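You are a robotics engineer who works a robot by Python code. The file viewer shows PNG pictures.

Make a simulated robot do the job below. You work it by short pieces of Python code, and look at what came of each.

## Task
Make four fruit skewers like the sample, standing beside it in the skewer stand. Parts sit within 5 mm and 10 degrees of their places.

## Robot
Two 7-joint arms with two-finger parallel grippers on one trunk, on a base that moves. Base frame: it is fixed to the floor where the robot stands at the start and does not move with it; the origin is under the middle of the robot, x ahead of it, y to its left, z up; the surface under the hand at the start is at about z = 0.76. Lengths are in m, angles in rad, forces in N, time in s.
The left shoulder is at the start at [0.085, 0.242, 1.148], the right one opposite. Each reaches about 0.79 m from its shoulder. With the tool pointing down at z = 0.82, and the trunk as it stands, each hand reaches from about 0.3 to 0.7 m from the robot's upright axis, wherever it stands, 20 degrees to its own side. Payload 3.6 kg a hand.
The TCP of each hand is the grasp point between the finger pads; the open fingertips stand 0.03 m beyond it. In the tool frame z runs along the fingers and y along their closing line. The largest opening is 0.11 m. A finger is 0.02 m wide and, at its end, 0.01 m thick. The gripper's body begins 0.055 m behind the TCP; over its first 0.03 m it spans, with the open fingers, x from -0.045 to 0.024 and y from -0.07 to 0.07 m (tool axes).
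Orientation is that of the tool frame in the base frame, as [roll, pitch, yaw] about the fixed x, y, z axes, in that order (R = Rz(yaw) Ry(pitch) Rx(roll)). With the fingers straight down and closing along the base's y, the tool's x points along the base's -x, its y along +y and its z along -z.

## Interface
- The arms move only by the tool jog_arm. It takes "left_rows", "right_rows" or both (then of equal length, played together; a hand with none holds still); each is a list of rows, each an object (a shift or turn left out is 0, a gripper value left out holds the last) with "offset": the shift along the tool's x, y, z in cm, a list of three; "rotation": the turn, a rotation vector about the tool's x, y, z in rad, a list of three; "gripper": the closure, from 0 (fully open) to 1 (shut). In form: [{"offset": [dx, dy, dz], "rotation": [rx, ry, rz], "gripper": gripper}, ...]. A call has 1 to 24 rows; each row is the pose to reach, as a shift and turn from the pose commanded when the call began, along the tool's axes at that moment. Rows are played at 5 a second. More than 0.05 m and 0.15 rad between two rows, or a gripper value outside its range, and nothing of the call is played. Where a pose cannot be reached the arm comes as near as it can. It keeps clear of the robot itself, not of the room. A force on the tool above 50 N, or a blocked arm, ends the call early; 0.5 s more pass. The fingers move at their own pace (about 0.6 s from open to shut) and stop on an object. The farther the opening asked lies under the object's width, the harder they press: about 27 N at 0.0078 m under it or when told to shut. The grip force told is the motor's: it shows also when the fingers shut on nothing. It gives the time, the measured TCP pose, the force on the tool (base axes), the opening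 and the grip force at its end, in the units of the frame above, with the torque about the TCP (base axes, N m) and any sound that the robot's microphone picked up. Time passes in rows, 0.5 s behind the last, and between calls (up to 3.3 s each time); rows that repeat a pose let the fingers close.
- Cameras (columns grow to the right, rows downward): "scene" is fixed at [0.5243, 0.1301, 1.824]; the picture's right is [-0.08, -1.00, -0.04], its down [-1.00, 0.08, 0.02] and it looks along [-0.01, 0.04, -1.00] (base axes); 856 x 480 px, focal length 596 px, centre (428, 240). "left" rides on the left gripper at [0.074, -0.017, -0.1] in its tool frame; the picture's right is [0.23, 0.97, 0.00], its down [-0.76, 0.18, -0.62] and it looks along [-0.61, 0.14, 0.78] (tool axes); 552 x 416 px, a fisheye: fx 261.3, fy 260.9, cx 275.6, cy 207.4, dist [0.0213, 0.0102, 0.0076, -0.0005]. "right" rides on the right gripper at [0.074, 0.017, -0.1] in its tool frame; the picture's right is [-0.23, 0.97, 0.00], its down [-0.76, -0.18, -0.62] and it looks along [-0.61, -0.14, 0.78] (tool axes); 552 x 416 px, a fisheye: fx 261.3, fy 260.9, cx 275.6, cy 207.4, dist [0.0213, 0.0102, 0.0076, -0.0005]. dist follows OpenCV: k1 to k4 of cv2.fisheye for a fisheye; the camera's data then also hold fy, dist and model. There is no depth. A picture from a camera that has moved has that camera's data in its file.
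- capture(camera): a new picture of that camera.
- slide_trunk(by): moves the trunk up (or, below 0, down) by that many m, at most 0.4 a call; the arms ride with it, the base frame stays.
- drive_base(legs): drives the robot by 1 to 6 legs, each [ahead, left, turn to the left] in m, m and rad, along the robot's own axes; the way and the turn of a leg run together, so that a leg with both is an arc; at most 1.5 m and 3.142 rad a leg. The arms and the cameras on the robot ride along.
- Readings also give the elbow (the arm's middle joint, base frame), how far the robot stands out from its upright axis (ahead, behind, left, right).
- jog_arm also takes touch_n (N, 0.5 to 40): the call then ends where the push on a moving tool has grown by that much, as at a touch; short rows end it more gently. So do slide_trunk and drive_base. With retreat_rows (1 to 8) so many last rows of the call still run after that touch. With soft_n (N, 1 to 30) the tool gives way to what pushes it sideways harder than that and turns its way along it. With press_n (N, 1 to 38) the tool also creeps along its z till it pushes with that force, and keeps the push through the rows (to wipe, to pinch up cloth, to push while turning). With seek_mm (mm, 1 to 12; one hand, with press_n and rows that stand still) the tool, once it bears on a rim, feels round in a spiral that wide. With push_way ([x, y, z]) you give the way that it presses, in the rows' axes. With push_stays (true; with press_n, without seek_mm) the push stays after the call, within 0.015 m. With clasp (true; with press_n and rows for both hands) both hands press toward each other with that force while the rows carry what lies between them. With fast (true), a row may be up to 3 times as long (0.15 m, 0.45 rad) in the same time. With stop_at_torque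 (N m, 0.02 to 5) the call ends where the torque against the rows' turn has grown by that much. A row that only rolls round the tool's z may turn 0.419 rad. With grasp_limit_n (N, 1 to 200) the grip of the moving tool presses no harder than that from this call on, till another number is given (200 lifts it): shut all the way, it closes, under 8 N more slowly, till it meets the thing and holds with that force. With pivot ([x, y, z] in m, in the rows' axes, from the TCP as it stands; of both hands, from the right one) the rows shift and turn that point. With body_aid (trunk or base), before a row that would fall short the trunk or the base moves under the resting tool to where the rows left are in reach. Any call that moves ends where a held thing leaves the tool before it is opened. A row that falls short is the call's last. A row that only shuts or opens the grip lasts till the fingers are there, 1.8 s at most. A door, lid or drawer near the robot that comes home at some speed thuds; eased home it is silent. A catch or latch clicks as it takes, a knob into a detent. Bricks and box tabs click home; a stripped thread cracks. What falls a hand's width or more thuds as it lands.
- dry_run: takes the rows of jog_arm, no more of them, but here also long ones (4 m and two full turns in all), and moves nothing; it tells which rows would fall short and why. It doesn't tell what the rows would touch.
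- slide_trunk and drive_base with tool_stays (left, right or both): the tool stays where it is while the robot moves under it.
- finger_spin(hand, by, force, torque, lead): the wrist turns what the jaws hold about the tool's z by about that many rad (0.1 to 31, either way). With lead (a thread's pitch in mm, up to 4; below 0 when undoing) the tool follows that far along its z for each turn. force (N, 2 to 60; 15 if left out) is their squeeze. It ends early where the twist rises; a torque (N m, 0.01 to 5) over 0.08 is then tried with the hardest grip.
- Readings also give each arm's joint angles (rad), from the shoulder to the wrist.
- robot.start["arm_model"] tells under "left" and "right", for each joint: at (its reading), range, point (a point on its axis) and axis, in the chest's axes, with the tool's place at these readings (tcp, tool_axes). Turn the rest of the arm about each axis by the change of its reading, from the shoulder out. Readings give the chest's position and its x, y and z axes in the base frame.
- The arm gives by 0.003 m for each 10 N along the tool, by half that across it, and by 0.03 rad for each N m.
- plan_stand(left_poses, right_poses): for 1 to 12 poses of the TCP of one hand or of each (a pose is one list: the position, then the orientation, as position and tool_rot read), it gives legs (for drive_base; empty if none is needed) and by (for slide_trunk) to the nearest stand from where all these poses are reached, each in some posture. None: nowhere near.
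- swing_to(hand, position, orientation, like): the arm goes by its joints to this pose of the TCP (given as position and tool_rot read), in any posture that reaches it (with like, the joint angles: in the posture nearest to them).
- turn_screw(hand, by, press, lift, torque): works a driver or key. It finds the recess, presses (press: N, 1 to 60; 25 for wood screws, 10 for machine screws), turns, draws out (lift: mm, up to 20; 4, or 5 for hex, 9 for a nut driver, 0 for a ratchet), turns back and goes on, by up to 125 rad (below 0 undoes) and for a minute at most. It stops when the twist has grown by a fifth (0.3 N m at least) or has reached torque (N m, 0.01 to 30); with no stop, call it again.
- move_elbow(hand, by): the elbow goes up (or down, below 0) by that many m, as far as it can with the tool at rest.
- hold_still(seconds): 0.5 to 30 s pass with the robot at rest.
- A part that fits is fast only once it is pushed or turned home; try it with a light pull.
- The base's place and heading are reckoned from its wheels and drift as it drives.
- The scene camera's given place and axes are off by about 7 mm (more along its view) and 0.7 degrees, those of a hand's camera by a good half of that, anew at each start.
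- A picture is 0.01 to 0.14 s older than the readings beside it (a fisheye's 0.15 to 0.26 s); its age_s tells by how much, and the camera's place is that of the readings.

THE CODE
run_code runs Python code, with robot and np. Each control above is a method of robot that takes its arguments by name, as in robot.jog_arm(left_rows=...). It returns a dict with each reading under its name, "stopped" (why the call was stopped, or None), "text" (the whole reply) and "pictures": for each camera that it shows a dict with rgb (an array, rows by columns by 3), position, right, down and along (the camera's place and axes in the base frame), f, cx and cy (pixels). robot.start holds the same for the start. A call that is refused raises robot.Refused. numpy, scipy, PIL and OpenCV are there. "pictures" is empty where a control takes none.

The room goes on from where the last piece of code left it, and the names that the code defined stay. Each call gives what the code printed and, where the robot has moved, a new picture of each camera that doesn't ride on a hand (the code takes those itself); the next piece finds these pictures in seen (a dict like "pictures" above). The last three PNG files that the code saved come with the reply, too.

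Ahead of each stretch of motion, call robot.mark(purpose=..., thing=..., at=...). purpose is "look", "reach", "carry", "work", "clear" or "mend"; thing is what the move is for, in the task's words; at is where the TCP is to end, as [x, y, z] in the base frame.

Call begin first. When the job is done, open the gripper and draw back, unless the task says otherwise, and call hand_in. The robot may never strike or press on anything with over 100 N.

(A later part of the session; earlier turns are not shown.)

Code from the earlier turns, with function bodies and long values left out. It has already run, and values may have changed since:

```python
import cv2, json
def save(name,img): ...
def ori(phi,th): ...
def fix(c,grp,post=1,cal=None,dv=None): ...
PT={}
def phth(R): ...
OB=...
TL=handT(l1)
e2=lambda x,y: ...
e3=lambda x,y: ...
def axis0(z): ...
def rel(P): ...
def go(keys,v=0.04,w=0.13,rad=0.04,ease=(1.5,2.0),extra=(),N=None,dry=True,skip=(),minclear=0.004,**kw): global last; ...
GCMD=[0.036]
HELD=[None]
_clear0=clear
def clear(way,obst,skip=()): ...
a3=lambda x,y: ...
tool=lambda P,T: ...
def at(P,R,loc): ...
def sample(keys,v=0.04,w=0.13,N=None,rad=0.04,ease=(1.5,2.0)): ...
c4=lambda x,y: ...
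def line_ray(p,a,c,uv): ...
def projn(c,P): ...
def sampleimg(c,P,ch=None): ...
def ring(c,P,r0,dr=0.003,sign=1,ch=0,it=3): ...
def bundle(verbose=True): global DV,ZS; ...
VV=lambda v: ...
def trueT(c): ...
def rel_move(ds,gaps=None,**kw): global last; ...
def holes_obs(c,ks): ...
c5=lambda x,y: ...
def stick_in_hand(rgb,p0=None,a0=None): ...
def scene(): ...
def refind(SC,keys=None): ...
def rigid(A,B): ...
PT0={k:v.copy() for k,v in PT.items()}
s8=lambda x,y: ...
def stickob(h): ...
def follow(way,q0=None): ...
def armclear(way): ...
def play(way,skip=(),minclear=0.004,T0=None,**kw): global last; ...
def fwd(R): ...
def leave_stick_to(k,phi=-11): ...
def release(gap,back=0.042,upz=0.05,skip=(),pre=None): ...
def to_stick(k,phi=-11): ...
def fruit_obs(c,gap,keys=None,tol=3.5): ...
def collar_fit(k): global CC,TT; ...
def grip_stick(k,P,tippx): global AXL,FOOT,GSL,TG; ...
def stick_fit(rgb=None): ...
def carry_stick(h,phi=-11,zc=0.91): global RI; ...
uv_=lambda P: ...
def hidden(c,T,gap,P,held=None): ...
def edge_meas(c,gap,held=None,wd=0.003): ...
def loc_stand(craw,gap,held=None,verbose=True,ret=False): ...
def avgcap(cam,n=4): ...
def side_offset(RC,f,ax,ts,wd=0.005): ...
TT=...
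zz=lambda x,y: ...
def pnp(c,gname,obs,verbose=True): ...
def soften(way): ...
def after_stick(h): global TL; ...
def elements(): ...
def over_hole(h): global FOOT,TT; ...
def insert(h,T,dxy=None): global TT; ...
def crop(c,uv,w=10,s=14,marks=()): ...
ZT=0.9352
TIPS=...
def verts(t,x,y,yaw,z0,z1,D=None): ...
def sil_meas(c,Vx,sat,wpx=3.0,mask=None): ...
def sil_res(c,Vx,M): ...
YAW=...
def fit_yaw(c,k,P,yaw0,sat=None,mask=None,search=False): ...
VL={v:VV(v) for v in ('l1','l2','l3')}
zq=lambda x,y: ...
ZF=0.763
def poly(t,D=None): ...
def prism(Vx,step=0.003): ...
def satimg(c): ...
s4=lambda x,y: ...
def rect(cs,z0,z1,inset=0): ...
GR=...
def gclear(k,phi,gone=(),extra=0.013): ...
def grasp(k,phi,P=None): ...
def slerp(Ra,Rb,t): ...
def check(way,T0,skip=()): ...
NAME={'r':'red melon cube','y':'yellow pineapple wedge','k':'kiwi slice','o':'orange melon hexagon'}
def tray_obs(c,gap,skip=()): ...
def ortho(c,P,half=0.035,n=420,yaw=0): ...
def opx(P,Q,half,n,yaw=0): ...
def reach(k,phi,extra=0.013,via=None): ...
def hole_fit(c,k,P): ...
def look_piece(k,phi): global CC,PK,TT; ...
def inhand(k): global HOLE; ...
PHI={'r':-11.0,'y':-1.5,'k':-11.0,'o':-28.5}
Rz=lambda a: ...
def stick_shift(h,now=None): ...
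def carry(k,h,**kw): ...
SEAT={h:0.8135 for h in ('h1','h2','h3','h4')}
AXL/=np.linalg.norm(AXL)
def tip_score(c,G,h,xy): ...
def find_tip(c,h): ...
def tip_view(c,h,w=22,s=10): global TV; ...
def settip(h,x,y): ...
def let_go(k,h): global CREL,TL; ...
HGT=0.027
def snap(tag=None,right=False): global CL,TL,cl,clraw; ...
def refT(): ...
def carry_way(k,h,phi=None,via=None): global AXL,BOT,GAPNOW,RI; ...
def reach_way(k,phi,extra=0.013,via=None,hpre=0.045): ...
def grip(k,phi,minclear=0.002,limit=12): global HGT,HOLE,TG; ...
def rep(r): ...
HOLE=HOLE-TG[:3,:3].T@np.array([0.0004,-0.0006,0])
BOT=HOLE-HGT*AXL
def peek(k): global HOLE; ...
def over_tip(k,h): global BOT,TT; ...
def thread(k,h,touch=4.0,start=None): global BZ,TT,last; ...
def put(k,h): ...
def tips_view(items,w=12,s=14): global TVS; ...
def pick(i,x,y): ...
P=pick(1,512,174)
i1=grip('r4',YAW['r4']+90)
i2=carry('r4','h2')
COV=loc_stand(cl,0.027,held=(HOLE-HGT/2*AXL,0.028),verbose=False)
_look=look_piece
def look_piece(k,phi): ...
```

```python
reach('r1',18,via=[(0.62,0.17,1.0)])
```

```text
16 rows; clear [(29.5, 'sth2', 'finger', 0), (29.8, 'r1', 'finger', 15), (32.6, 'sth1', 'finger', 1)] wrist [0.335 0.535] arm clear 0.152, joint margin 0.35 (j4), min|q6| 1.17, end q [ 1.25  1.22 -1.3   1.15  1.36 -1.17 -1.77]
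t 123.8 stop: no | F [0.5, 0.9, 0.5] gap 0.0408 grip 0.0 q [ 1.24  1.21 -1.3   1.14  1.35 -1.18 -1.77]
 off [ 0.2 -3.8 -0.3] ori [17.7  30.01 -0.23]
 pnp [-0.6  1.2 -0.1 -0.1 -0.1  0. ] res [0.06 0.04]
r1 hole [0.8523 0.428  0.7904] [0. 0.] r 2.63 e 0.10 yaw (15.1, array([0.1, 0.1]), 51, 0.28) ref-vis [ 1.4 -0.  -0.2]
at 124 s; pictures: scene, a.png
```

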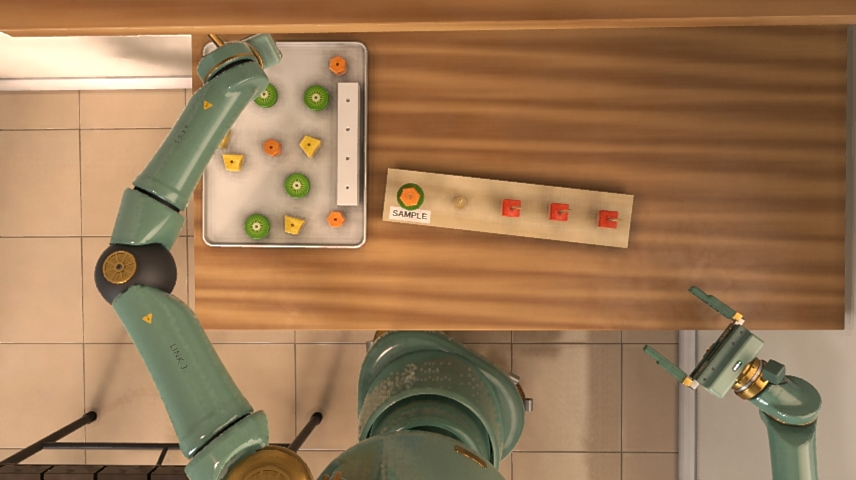

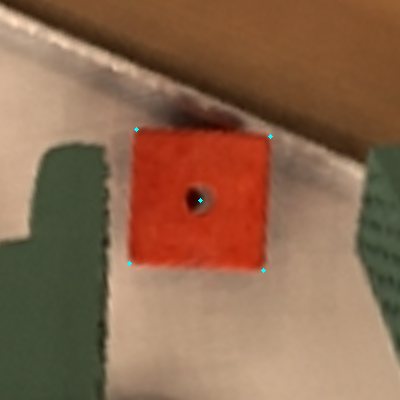

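```python
half=lambda *ims:cv2.resize(np.concatenate(ims,1),None,fx=0.7,fy=0.7,interpolation=cv2.INTER_AREA)
i1=grip('r1',YAW['r1']); i2=carry('r1','h1',via=[(0.65,0.19,0.972)]); save('a.png',half(i1,i2))
COV=loc_stand(cl,0.027,held=(HOLE-HGT/2*AXL,0.028),verbose=False); save('b.png',tips_view([(COV,'h2'),(COV,'h3')],s=10))
```

```text
6 rows; clear [(7.5, 'rim', 'finger', 4), (19.2, 'o1', 'finger', 4), (36.5, 'k1', 'finger', 5)] wrist [0.535 0.547] arm clear 0.225, joint margin 1.02 (j4), min|q6| 1.02, end q [ 1.16  1.16 -1.32  1.06  1.32 -1.02 -1.87]
t 126.4 stop: no | F [0.0, -0.2, 1.0] gap 0.0274 grip 11.3 q [ 1.16  1.16 -1.3   1.04  1.33 -1.02 -1.88]
 off [ 0.8  1.9 -0.2] ori [15.42 29.79  0.06]
 grip - aim [ 0.8  1.9 -0.2] ref-aim [ 0.8  1.9 -0.2]
 in hand: moved [1.2 0.3] r 2.90 e 0.10 side 0.0
18 rows; clear [(1.8, 'rim', 'held', 0), (9.7, 'sth1', 'held', 17), (16.3, 'rim', 'finger', 0)] wrist [0.325 0.546] arm clear 0.158, joint margin 0.31 (j4), min|q6| 1.05, end q [ 1.6   0.83 -1.39  2.2   1.8  -2.22 -0.65]
t 130.3 stop: no | F [-0.4, -0.4, -0.3] gap 0.0274 grip 10.4 q [ 1.6   0.84 -1.4   2.21  1.79 -2.21 -0.65]
 off [-1.1  1.1 -2. ] ori [-11.28  29.93   0.12]
 in hand: moved [-0.1 -0.4] r 2.88 e 0.22 side 0.4
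 loc [ 0.1  0.3 -1.6 -1.   2.6  0.1] ul:2 -0.49 ur:8 -0.26 vb:71 0.03 vf:40 0.08 mad 0.15
bottom to tip [ 1.3 -0.6 -8.7] axis [-0.001   0.0052  1.    ] ref-vis [ 0.2  0.2 -1.7]
at 130 s; pictures: scene, a.png, b.png
```

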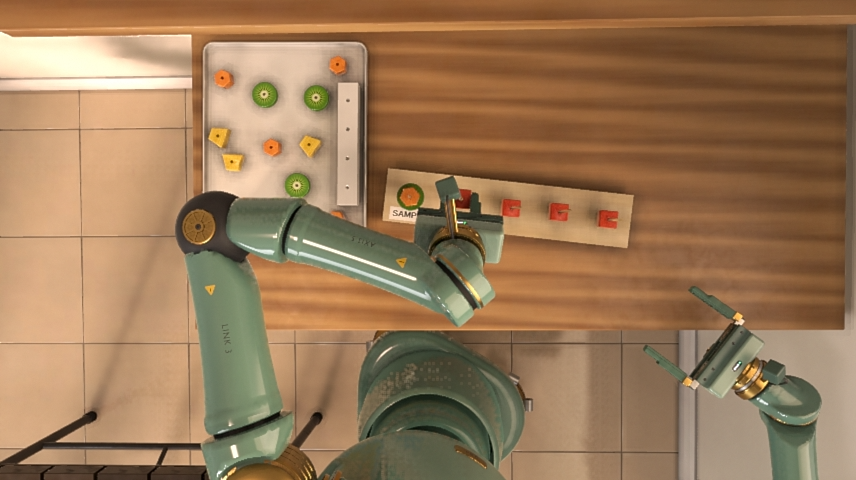

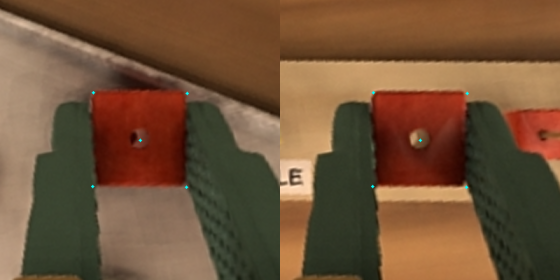

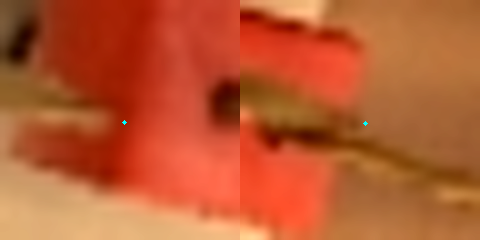

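```python
TT[2,3]=refT()[2,3]+0.001
put('r1','h1')
save('b.png',tips_view([(CREL,'h1'),(CREL,'h2'),(CREL,'h3')],s=12))
```

```text
14 rows; clear [(16.9, 'sample', 'rail', 13), (23.5, 'sth2', 'rail', 9), (42.2, 'sample', 'held', 7)] wrist [0.325 0.351] arm clear 0.064, joint margin 0.31 (j4), min|q6| 1.95, end q [ 1.26  0.81 -1.46  2.09  1.28 -1.95 -0.8 ]
t 136.9 stop: stopped in row 14 (left hand): the force on the tool changed | F [0.2, -0.2, 2.5] gap 0.0274 grip 10.6 q [ 1.28  0.8  -1.47  2.1   1.3  -1.96 -0.79]
 off [ 0.4 -0.4  4.4] ori [-11.26  30.    -0.41]
 in hand: moved [0.9 0.2] r 2.08 e 0.20 side 0.1
 loc [-0.1  0.3 -0.7 -1.2  1.2  0.5] ur:7 -0.12 vb:82 -0.01 vf:26 -0.02 mad 0.09
bottom z 0.8138 (seat 0.8131) xy off hole [ 0.2 -0.2]
8 rows; clear [(17.7, 'sample', 'finger', 0), (23.0, 'sth2', 'rail', 0), (100.3, 'sth3', 'rail', 0)] wrist [0.304 0.35 ] arm clear 0.067, joint margin 0.23 (j4), min|q6| 1.96, end q [ 1.61  0.81 -1.43  2.28  1.83 -2.28 -0.52]
t 139.3 stop: no | F [0.2, 0.0, -0.1] gap 0.041 grip 0.0 q [ 1.61  0.81 -1.44  2.27  1.82 -2.26 -0.53]
 off [ 1.3 -1.4 -1.3] ori [-11.32  29.96  -0.31]
 loc [-0.5  0.1 -0.9 -2.1  2.1  0.5] ul:4 -0.36 ur:8 -0.27 vb:76 0.05 vf:51 0.07 mad 0.16
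tip h1 [3.  4.3] score 0.62
at 139 s; pictures: scene, a.png, b.png
```

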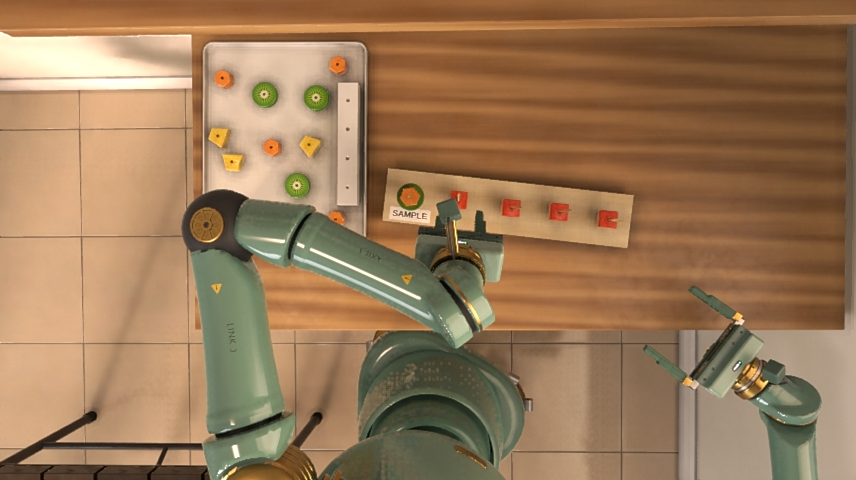

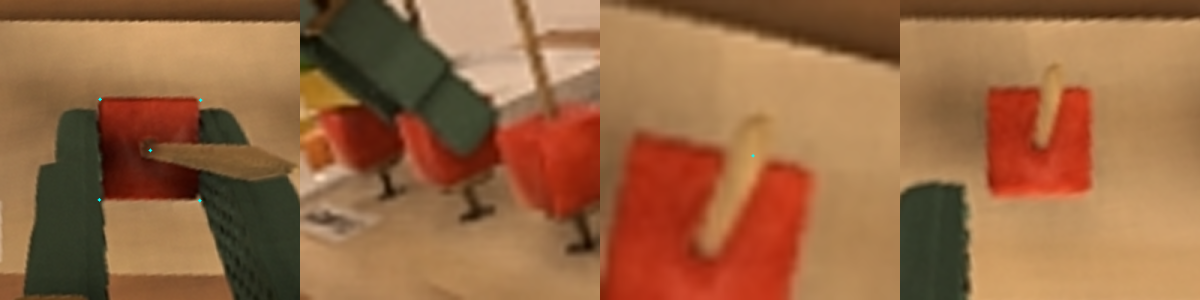

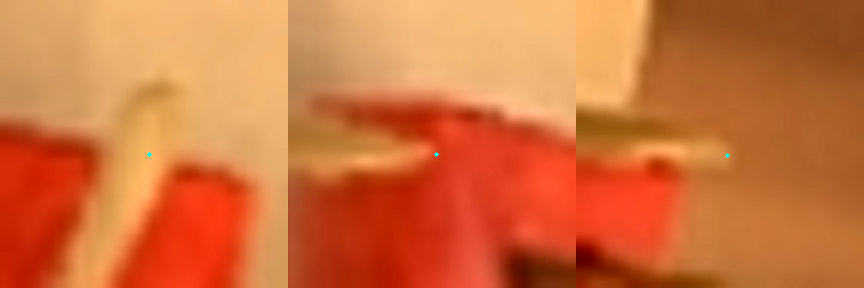

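```python
TIPS['h1']=pick(0,168,88); print(SEAT)
YAW.update(y1=68,y3=48,y2=173,y4=161)
reach('y1',53,extra=0.011); save('b.png',ortho(CC,PK,0.03,720,53))
```

```text
h1 picked [6.6 3.3] was [3.  4.3]
{'h1': 0.8401000000000001, 'h2': 0.8401000000000001, 'h3': 0.8401000000000001, 'h4': 0.8402000000000001}
14 rows; clear [(26.7, 'sth1', 'finger', 0), (29.9, 'sample', 'finger', 1), (30.3, 'y1', 'finger', 13)] wrist [0.3   0.453] arm clear 0.168, joint margin 0.21 (j4), min|q6| 1.47, end q [ 1.31  1.53 -1.53  1.63  1.49 -1.47 -0.88]
t 142.3 stop: no | F [-0.6, 0.3, -0.2] gap 0.0443 grip 0.0 q [ 1.25  1.53 -1.48  1.62  1.5  -1.48 -0.89]
 off [-0.5  3.1 -0.5] ori [53.16 24.88 -0.36]
 pnp [-0.5  2.2 -3.1 -0.3  0.   0.6] res [0.43 0.23 0.48]
y1 hole [0.7155 0.505  0.7822] [ 0.1 -0.3] r 2.61 e 0.10 yaw (62.1, array([1.3, 2. ]), 60, 0.62) ref-vis [ 1.3  0.9 -3.5]
at 142 s; pictures: scene, a.png, b.png
```

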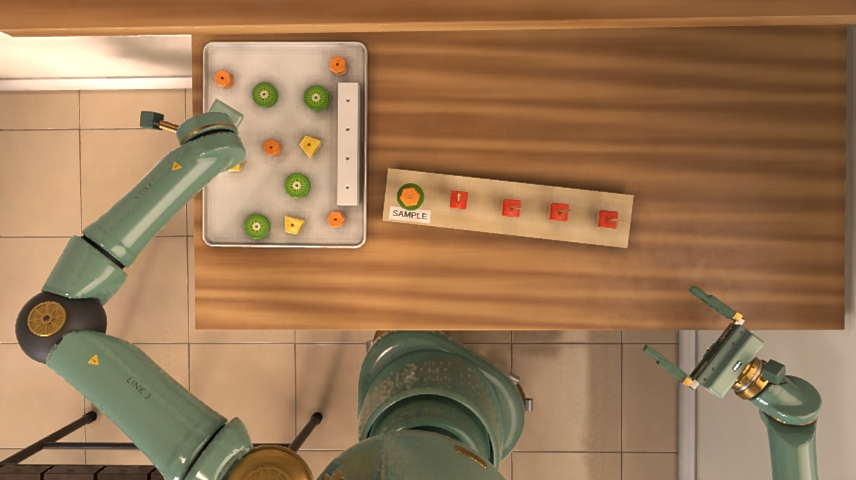

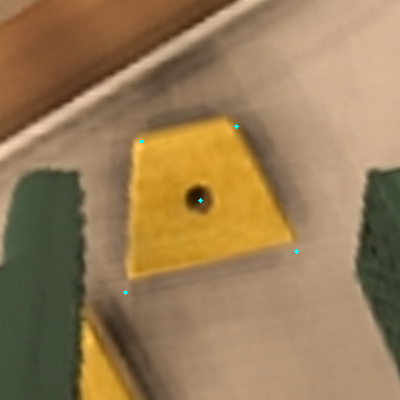

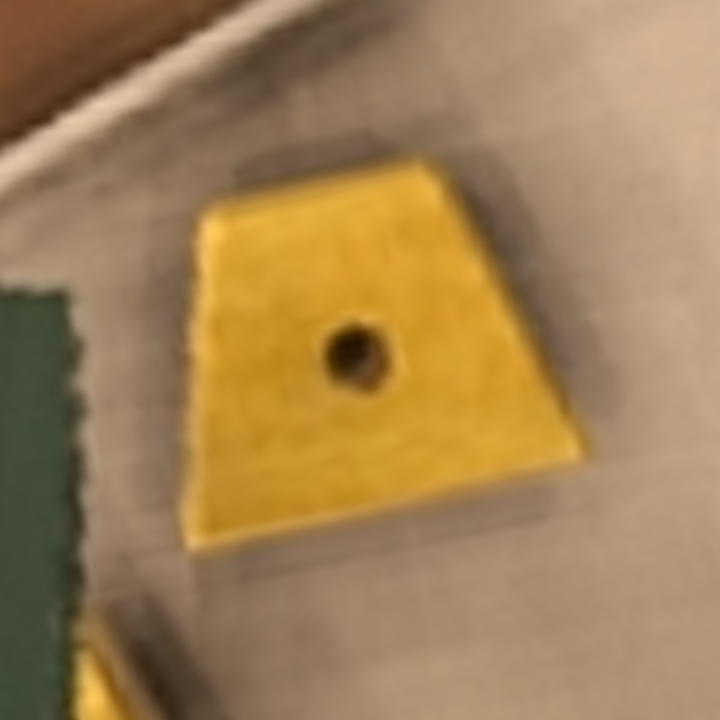

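```python
YPOLY=np.array([[14.6,9.75],[-12.6,17.15],[-12.6,-17.15],[14.6,-9.75]])/1000
GR['y'].update(side=0.0033,w=0.0331); PHI['y']=0.3
for k in ('y1','y2','y3','y4'):
    if k=='y1': YAW[k]=66
    else: YAW[k]=fit_yaw(VL['l2' if k!='y4' else 'l1'],k,PT0[k],YAW[k])[1]
    OB[k]=prism(verts('y',*PT[k][:2],np.radians(YAW[k]),ZF,PT[k][2]))
print(YAW,fit_yaw(CC,'y1',PK,66))
i1=grip('y1',YAW['y1']-15.2); save('a.png',i1)
now=fix(avgcap('scene',6),'S'); save('b.png',tips_view([(now,h) for h in ('h1','h2','h3','h4')],w=10,s=12))
```

```text
{'r1': np.float64(15.052911553982076), 'r2': np.float64(6.046544240891042), 'r3': np.float64(-0.7228297777461496), 'r4': np.float64(-32.0751392057157), 'y1': 66, 'y2': np.float64(175.05591344093367), 'y3': np.float64(49.50277062765993), 'y4': np.float64(163.46655387613666), 'o1': 3, 'o2': -22, 'o3': -2, 'o4': 22, 'k1': 0, 'k2': 0, 'k3': 0, 'k4': 0} (np.float64(0.007549930192879014), np.float64(63.38406175498534), array([0.5, 0.9]), np.float64(-0.96), 58, np.float64(0.44))
6 rows; clear [(4.9, 'y2', 'finger', 4), (5.8, 'rim', 'finger', 4), (42.4, 'k1', 'finger', 4)] wrist [0.454 0.466] arm clear 0.208, joint margin 0.88 (j4), min|q6| 1.32, end q [ 1.19  1.47 -1.54  1.57  1.39 -1.32 -0.92]
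t 144.8 stop: no | F [0.3, 0.9, -0.1] gap 0.0332 grip 10.1 q [ 1.18  1.47 -1.52  1.56  1.39 -1.32 -0.92]
 off [ 2.5 -0.5  0.2] ori [50.83 25.3   0.13]
 grip - aim [ 2.5 -0.5  0.2] ref-aim [ 2.5 -0.5  0.2]
 in hand: moved [0.8 1.2] r 2.68 e 0.08 side -3.4
at 145 s; pictures: scene, a.png, b.png
```

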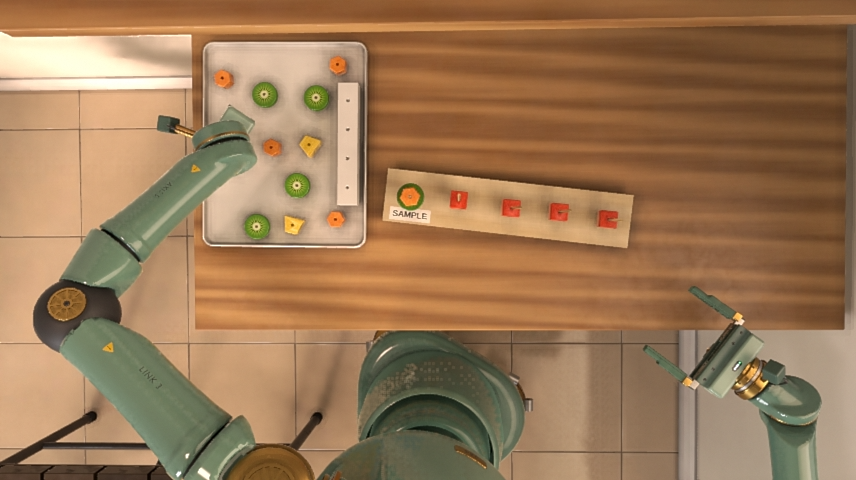

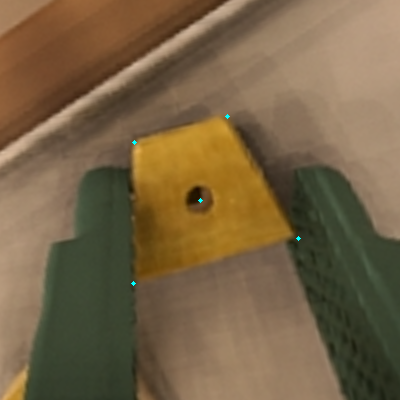

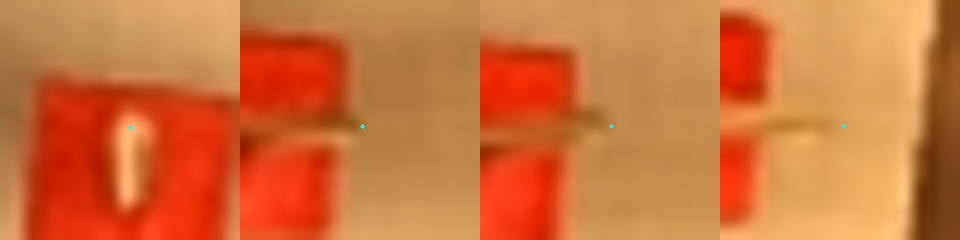

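```python
TIPS['h4'][1]+=0.0007
i2=carry('y1','h4',via=[(0.645,0.25,0.97)]); save('a.png',half(i2))
COV=loc_stand(cl,0.033,held=(HOLE-HGT/2*AXL,0.028),verbose=False); save('b.png',tips_view([(COV,'h3'),(COV,'h2')],s=10))
```

```text
23 rows; clear [(7.2, 'sth4', 'held', 22), (8.9, 'rim', 'held', 0), (10.4, 'y2', 'finger', 0)] wrist [0.363 0.526] arm clear 0.138, joint margin 0.36 (j2), min|q6| 1.35, end q [ 1.57 -0.04 -1.29  1.22  1.75 -2.38 -0.52]
t 149.7 stop: no | F [0.5, 0.5, -0.4] gap 0.0331 grip 11.0 q [ 1.64 -0.02 -1.38  1.23  1.8  -2.29 -0.53]
 off [-0.3  2.   2.7] ori [ 0.26 24.96  0.07]
 in hand: moved [ 0.  -0.1] r 2.88 e 0.08 side -3.4
 loc [ 0.3 -0.2 -0.2  0.7  0.1  0.8] la:10 0.10 ul:3 -0.47 ur:2 -0.36 vb:77 0.04 vf:61 0.05 mad 0.13
bottom to tip [  0.1  -1.7 -11.8] axis [0.0051 0.0014 1.    ] ref-vis [-0.4  0.2 -0.1]
at 150 s; pictures: scene, a.png, b.png
```

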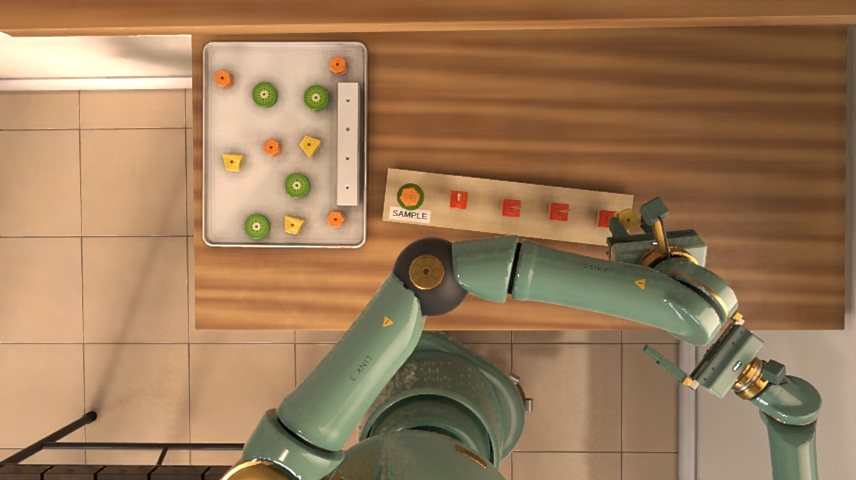

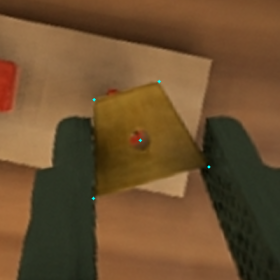

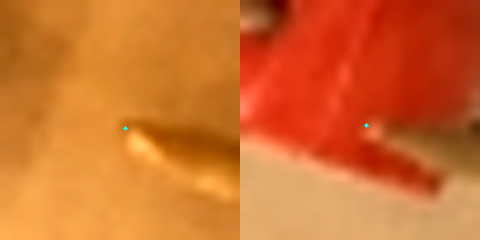

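```python
def put2(k,h,others):
    TT[2,3]=min(TT[2,3],refT()[2,3]+0.001); put(k,h)
    if HELD[0] is None: save('b.png',tips_view([(CREL,h)]+[(CREL,o) for o in others],s=12))
put2('y1','h4',['h3'])
```

```text
13 rows; clear [(36.0, 'sth3', 'rail', 10), (47.0, 'sth3', 'held', 12), (110.7, 'sth2', 'rail', 10)] wrist [0.526 0.544] arm clear 0.083, joint margin 0.33 (j2), min|q6| 2.01, end q [ 1.44 -0.07 -1.44  1.09  1.46 -2.01 -0.72]
t 155.2 stop: stopped in row 13 (left hand): the force on the tool changed | F [-0.5, -0.9, 0.7] gap 0.0331 grip 10.7 q [ 1.45 -0.07 -1.44  1.09  1.47 -2.02 -0.71]
 off [ 0.5 -0.7  5.5] ori [ 0.3  25.51  0.19]
 in hand: moved [-0.7  0.9] r 1.98 e 0.27 side -4.6
 loc [-0.3  0.2 -0.1 -1.5  0.5  1.4] ur:5 0.11 vb:54 0.01 vf:49 0.00 mad 0.08
bottom z 0.8414 (seat 0.8402) xy off hole [ 0.2 -0.7]
7 rows; clear [(34.0, 'sth3', 'finger', 0), (111.0, 'sth2', 'rail', 0), (191.6, 'sth1', 'rail', 0)] wrist [0.525 0.543] arm clear 0.087, joint margin 0.33 (j2), min|q6| 2.02, end q [ 1.63 -0.07 -1.38  1.23  1.81 -2.32 -0.47]
t 157.4 stop: no | F [0.6, 0.3, 0.8] gap 0.0472 grip 0.2 q [ 1.62 -0.08 -1.39  1.22  1.8  -2.31 -0.48]
 off [ 0.6 -1.  -2.7] ori [ 0.23 25.48  0.15]
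 loc [ 0.1  0.1 -0.1 -1.  -0.6  0.5] la:11 0.24 ur:21 -0.01 vb:72 0.02 vf:71 0.03 mad 0.12
tip h4 [-5.6  7.1] score 0.57
at 157 s; pictures: scene, a.png, b.png
```

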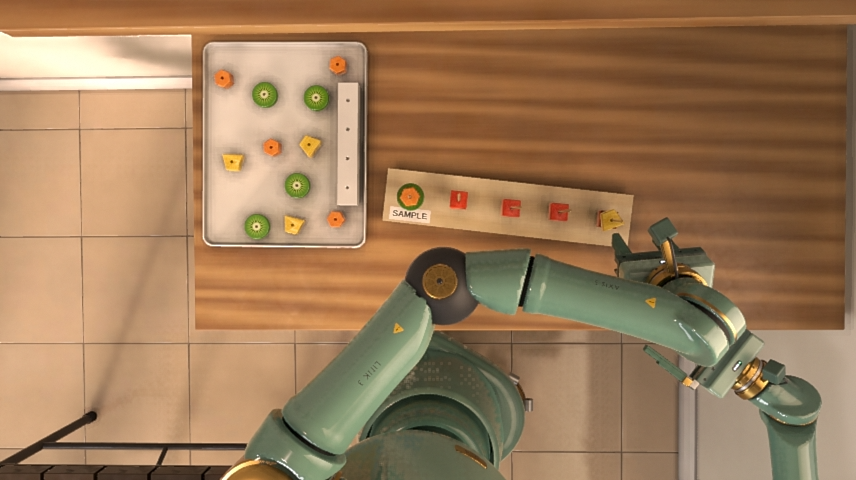

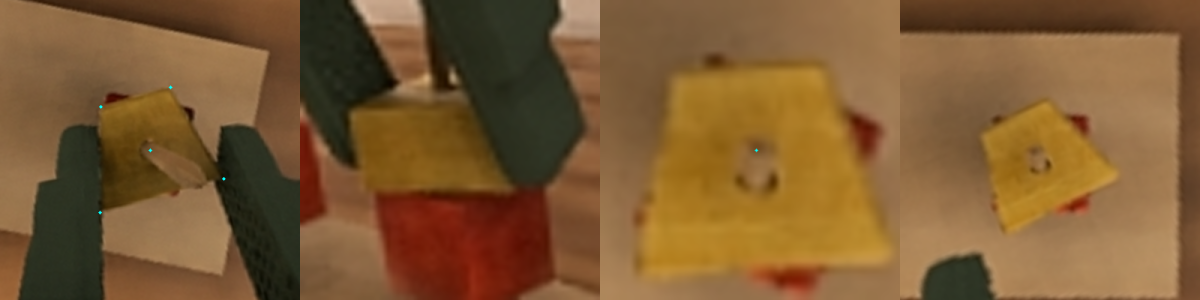

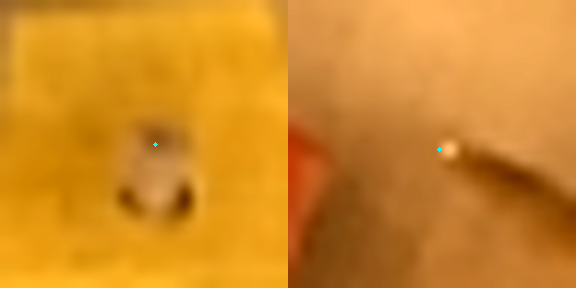

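```python
TIPS['h4']=pick(0,157,152)
def view_y(k,phi):
    im=ortho(CC,PK,0.03,600,phi).copy(); Vx=verts(k[0],PK[0],PK[1],np.radians(YAW[k]),ZF,PK[2])
    for q in list(Vx[len(Vx)//2:])+[PK]: cv2.circle(im,opx(PK,q,0.03,600,phi),2,(0,255,255),-1)
    save('a.png',im)
reach('y3',34,extra=0.011); view_y('y3',34)
```

```text
h4 picked [-6.   6.9] was [-5.6  7.1]
16 rows; clear [(27.7, 'holder', 'finger', 15), (29.0, 'sth4', 'finger', 0), (30.3, 'y3', 'finger', 15)] wrist [0.348 0.517] arm clear 0.088, joint margin 0.37 (j2), min|q6| 1.71, end q [ 1.19  1.31 -1.34  1.87  1.43 -1.71 -0.74]
t 161.0 stop: no | F [0.0, 0.3, 0.4] gap 0.0444 grip 0.0 q [ 1.25  1.33 -1.42  1.89  1.43 -1.7  -0.73]
 off [-3.9  2.3  1.6] ori [33.9  25.15 -0.1 ]
 pnp [-0.6  0.2 -1.4 -0.2  1.4  0.4] res [0.44 0.83 0.41 0.2  0.51 0.23 0.44 1.36]
y3 hole [0.6855 0.3466 0.7822] [-0.3 -0.5] r 2.63 e 0.10 yaw (48.6, array([-0.1, -0.1]), 58, 0.39) ref-vis [ 0.3 -0.5 -1.3]
at 161 s; pictures: scene, a.png
```

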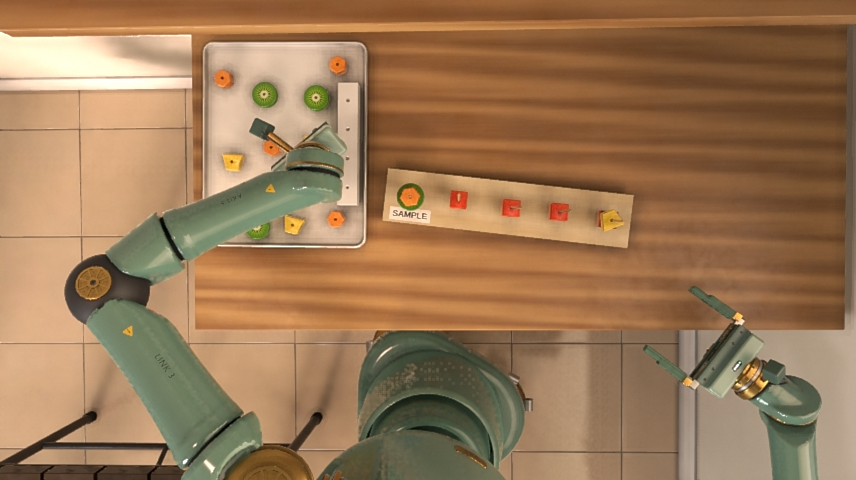

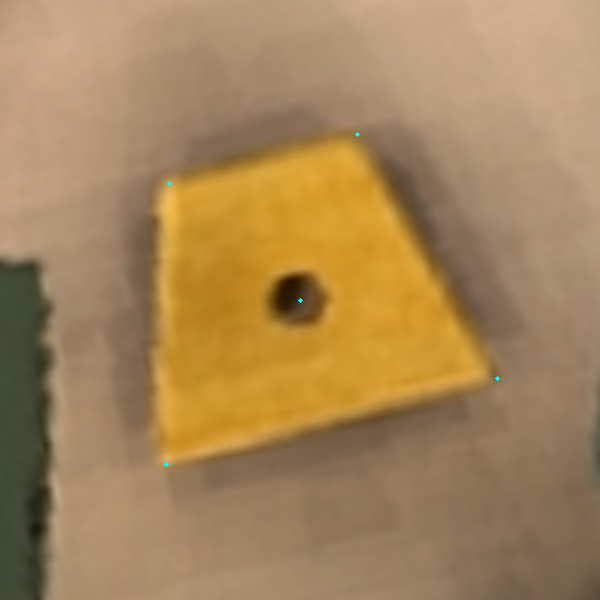

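```python
def take(k,phi,h,others,via=None,minclear=0.002):
    global COV
    i1=grip(k,phi,minclear); i2=carry(k,h,via=via); save('a.png',half(i1,i2))
    COV=loc_stand(cl,GR[k[0]]['w'],held=(HOLE-HGT/2*AXL,0.028),verbose=False); save('b.png',tips_view([(COV,o) for o in others],s=10))
take('y3',YAW['y3']-15.2,'h3',['h4','h2'],via=[(0.64,0.20,0.972)])
```

```text
6 rows; clear [(3.5, 'holder', 'finger', 4), (17.7, 'k3', 'finger', 4), (26.3, 'o3', 'finger', 3)] wrist [0.4   0.419] arm clear 0.070, joint margin 0.63 (j4), min|q6| 1.57, end q [ 1.17  1.27 -1.45  1.8   1.31 -1.57 -0.75]
t 163.4 stop: no | F [-0.3, 0.2, -0.7] gap 0.0333 grip 10.0 q [ 1.17  1.26 -1.44  1.79  1.32 -1.57 -0.76]
 off [ 1.9 -3.1  0.3] ori [33.38 24.93 -0.03]
 pnp [-1.5  1.3 -1.1  0.2  4.   1.4] res [0.72 0.03 0.72 0.59 0.12 0.83 2.25]
 grip - aim [ 0.4 -2.9  1.5] ref-aim [ 1.9 -3.1  0.3]
 in hand: moved [0.  0.1] r 2.76 e 0.06 side -3.4
18 rows; clear [(8.7, 'sth3', 'held', 17), (12.9, 'holder', 'finger', 0), (17.4, 'sth3', 'finger', 17)] wrist [0.367 0.466] arm clear 0.071, joint margin 0.47 (j6), min|q6| 1.60, end q [ 1.63  0.23 -1.4   1.57  1.91 -2.36 -0.4 ]
t 167.3 stop: no | F [0.6, -0.3, -0.4] gap 0.0335 grip 11.0 q [ 1.67  0.24 -1.44  1.56  1.91 -2.3  -0.44]
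 off [ 5.2 -0.1 -1.2] ori [ 0.72 24.66 -0.06]
 in hand: moved [0.  0.2] r 3.02 e 0.08 side -3.5
 loc [-0.3  0.6 -0.9 -1.1  0.   0.4] la:12 0.10 ul:5 -0.38 ur:4 -0.48 vb:69 0.07 vf:48 0.09 mad 0.13
bottom to tip [-4.3 -0.3 -8.7] axis [ 0.0068 -0.0006  1.    ] ref-vis [ 0.6 -0.2 -1. ]
at 167 s; pictures: scene, a.png, b.png
```

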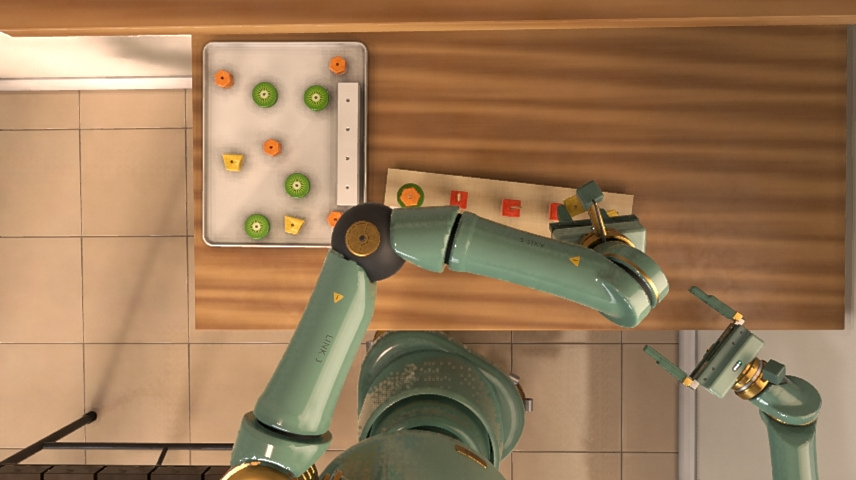

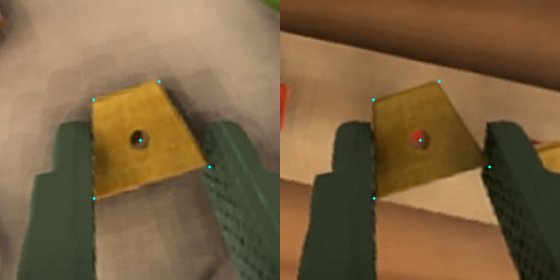

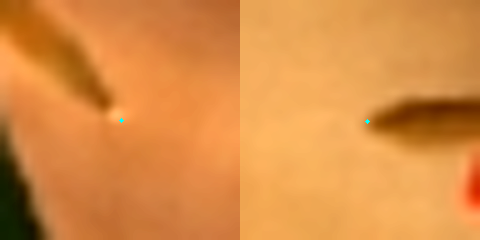

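```python
def centre(k,h,gain=0.75):
    b=TT[:3,:3]@BOT+TT[:3,3]; d=(TIPS[h]-b)*[gain,gain,0]; dz=min(0,ZT+0.0035-b[2])
    robot.mark(purpose='carry',thing=NAME[k[0]],at=(TT[:3,3]+d+[0,0,dz]).tolist())
    rel_move([d+[0,0,dz*0.6],d+[0,0,dz*0.95],d+[0,0,dz]]); print('asked',np.round((d+[0,0,dz])*1000,1)); return over_tip(k,h)
TT[2,3]=min(TT[2,3],refT()[2,3]+0.001)
save('a.png',half(centre('y3','h3')))
```

```text
t 168.9 stop: no | F [-0.3, 0.5, -0.3] gap 0.0335 grip 10.7 q [ 1.66  0.24 -1.45  1.57  1.9  -2.29 -0.43]
 moved [-4.5  1.2 -6.9]
asked [-3.2 -0.2 -5.2]
 in hand: moved [ 0.  -0.1] r 2.91 e 0.10 side -3.3
 loc [ 0.4  0.2 -1.1  0.9  1.2  0.3] la:12 0.01 ul:5 -0.64 ur:4 -0.43 vb:73 0.07 vf:47 0.12 mad 0.13
bottom to tip [-0.7 -0.9 -2. ] axis [ 0.006  -0.0002  1.    ] ref-vis [-0.3  0.4 -1.1]
at 169 s; pictures: scene, a.png
```

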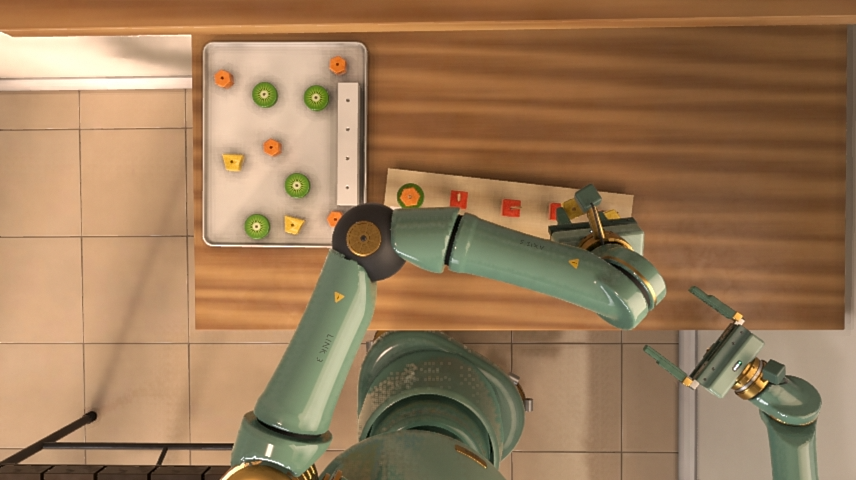

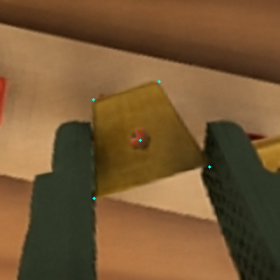

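```python
put2('y3','h3',['h4','h2'])
```

```text
13 rows; clear [(12.7, 'sth4', 'rail', 12), (36.9, 'sth4', 'held', 12), (37.1, 'sth2', 'rail', 12)] wrist [0.466 0.478] arm clear 0.069, joint margin 0.57 (j6), min|q6| 2.12, end q [ 1.44  0.22 -1.47  1.51  1.58 -2.12 -0.53]
t 174.4 stop: stopped in row 13 (left hand): the force on the tool changed | F [0.0, -0.6, 0.7] gap 0.0335 grip 10.4 q [ 1.44  0.22 -1.47  1.52  1.58 -2.13 -0.53]
 off [-0.1 -0.1  3.9] ori [ 0.74 25.29  0.14]
 in hand: moved [-0.6  0.4] r 2.27 e 0.14 side -4.1
 loc [-0.3 -0.5 -0.7  0.7  0.5  0.6] la:3 0.14 ur:1 -0.16 vb:70 -0.00 vf:51 0.01 mad 0.07
bottom z 0.8401 (seat 0.8401) xy off hole [0.8 0.2]
7 rows; clear [(13.1, 'sth4', 'rail', 0), (33.3, 'sth2', 'finger', 0), (110.9, 'sth1', 'rail', 0)] wrist [0.455 0.476] arm clear 0.072, joint margin 0.52 (j6), min|q6| 2.13, end q [ 1.68  0.21 -1.48  1.64  1.96 -2.34 -0.29]
t 176.4 stop: no | F [-0.6, -0.8, -0.3] gap 0.0472 grip 0.0 q [ 1.7   0.2  -1.49  1.62  1.97 -2.32 -0.3 ]
 off [-2.8 -3.   1.6] ori [ 0.68 25.31  0.15]
 loc [-0.7 -0.8  1.  -0.1 -0.5 -0.1] la:12 0.03 ul:5 -0.18 ur:3 -0.29 vb:83 0.05 vf:66 0.07 mad 0.13
tip h3 [-1.3 -5.4] score 0.66
at 176 s; pictures: scene, a.png, b.png
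```

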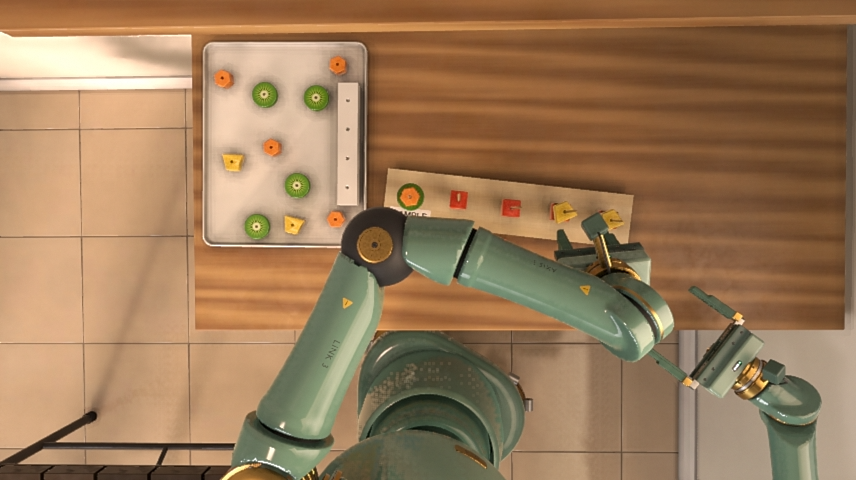

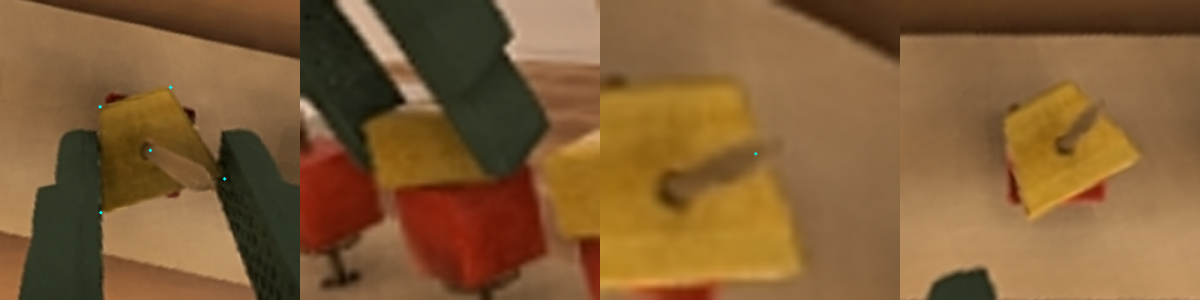

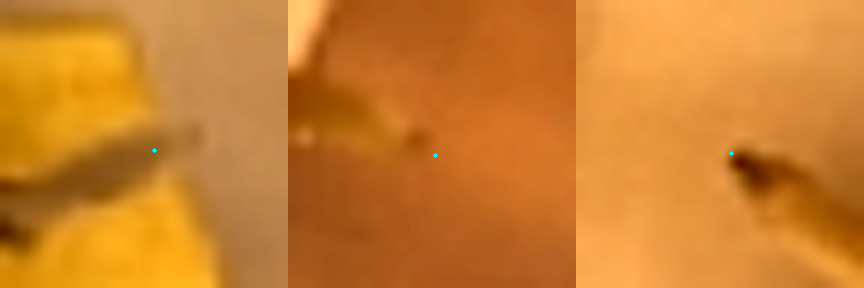

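```python
TIPS['h3']=pick(0,197,136); TIPS['h4']=(TIPS['h4']+pick(1,421,141))/2
def reach_way(k,phi,extra=0.013,via=None,hpre=0.045,w=0.14):
    T=refT(); p,R=T[:3,3],T[:3,:3]; pg,Rg=grasp(k,phi); gap=GR[k[0]]['w']+extra; ph0,th0,_=phth(R); th1=GR[k[0]]['th']
    pts=[p,np.array([p[0]+0.012,p[1]+0.03,1.0])]+[np.array(v) for v in (via or [(0.615,0.235,1.0)])]+[pg+[0,0,hpre+0.05],pg+[0,0,hpre]]
    L_=np.r_[0,np.cumsum([np.linalg.norm(b-a) for a,b in zip(pts,pts[1:])])]; u=np.clip(L_/L_[-2],0,1)
    keys=[(q,R if i==0 else ori(ph0+t*(phi-ph0),th0+t*(th1-th0)),GCMD[0]+t*(gap-GCMD[0]),0.06) for i,(q,t) in enumerate(zip(pts,u))]
    return soften(sample(keys,v=0.046,w=w)),pg,T
for k,phi in (('y2',160),('y4',148)):
    way,pg,T=reach_way(k,phi,0.011,w=0.148); check(way,T)
    p,R=grasp(k,phi); print(_clear0([(p,R,0.045)],OB,[k]))
```

```text
h3 picked [-0.  -7.5] was [-1.3 -5.4]
h4 picked [-5.4  8.1] was [-6.   6.9]
23 [(30.4, 'sample', 'finger', 8), (30.4, 'y2', 'finger', 22), (30.6, 'sth3', 'finger', 1)] [0.415 0.552] arm clear 0.158, joint margin 0.35 (j5), min|q6| 1.88, end q [ 1.77  1.24 -2.14  1.02  2.48 -1.88  0.58]
every row is in reach
[(np.float64(14.1), 'rim', 'finger', 0), (np.float64(17.3), 'o3', 'finger', 0), (np.float64(60.5), 'k1', 'rail', 0), (np.float64(62.6), 'o1', 'rail', 0), (np.float64(65.2), 'k3', 'finger', 0)]
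22 [(30.4, 'y4', 'finger', 21), (30.5, 'sample', 'finger', 9), (30.6, 'sth3', 'finger', 1)] [0.409 0.454] arm clear 0.138, joint margin 0.31 (j5), min|q6| 1.81, end q [ 1.95  1.38 -2.24  1.8   2.26 -1.81  1.  ]
every row is in reach
[(np.float64(10.3), 'k4', 'finger', 0), (np.float64(14.5), 'rim', 'finger', 0), (np.float64(20.2), 'o4', 'finger', 0), (np.float64(24.5), 'k3', 'finger', 0), (np.float64(39.3), 'holder', 'rail', 0)]
at 176 s; pictures: scene
```

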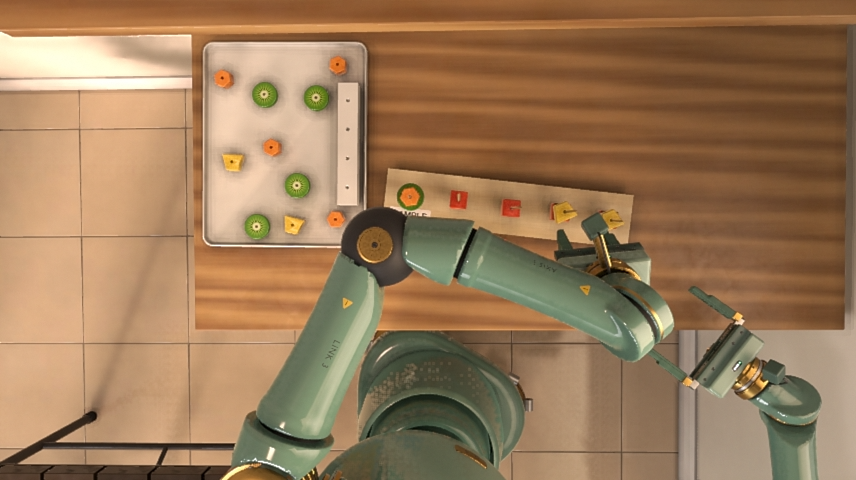

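```python
def reach(k,phi,extra=0.013,via=None,w=0.14):
    way,pg,T=reach_way(k,phi,extra,via,w=w); robot.mark(purpose='reach',thing=NAME[k[0]],at=pg.tolist()); play(way,T0=T,minclear=0.008)
    global OFF; OFF=TL[:3,3]-way[-1][0]
    return look_piece(k,phi)
reach('y2',160,extra=0.012,w=0.148); view_y('y2',160)
```

```text
23 rows; clear [(30.4, 'sample', 'finger', 8), (30.5, 'y2', 'finger', 22), (30.6, 'sth3', 'finger', 1)] wrist [0.415 0.552] arm clear 0.158, joint margin 0.35 (j5), min|q6| 1.88, end q [ 1.77  1.24 -2.14  1.02  2.48 -1.88  0.58]
t 181.4 stop: no | F [-1.2, -0.6, 0.6] gap 0.0457 grip 0.0 q [ 1.77  1.23 -2.14  1.    2.48 -1.89  0.57]
 off [ 5.1  1.8 -0. ] ori [159.78  25.06   0.38]
 pnp [ 0.5 -1.7 -1.  -1.7 -1.8 -1.4] res [0.86 0.62 0.65 0.13 0.66 0.87 1.21 1.41 1.59]
y2 hole [0.669  0.4853 0.7821] [0.6 0.1] r 2.65 e 0.16 yaw (170.8, array([-0.1, -0.1]), 60, 0.24) ref-vis [ 1.7 -0.5 -0.6]
at 181 s; pictures: scene, a.png
```

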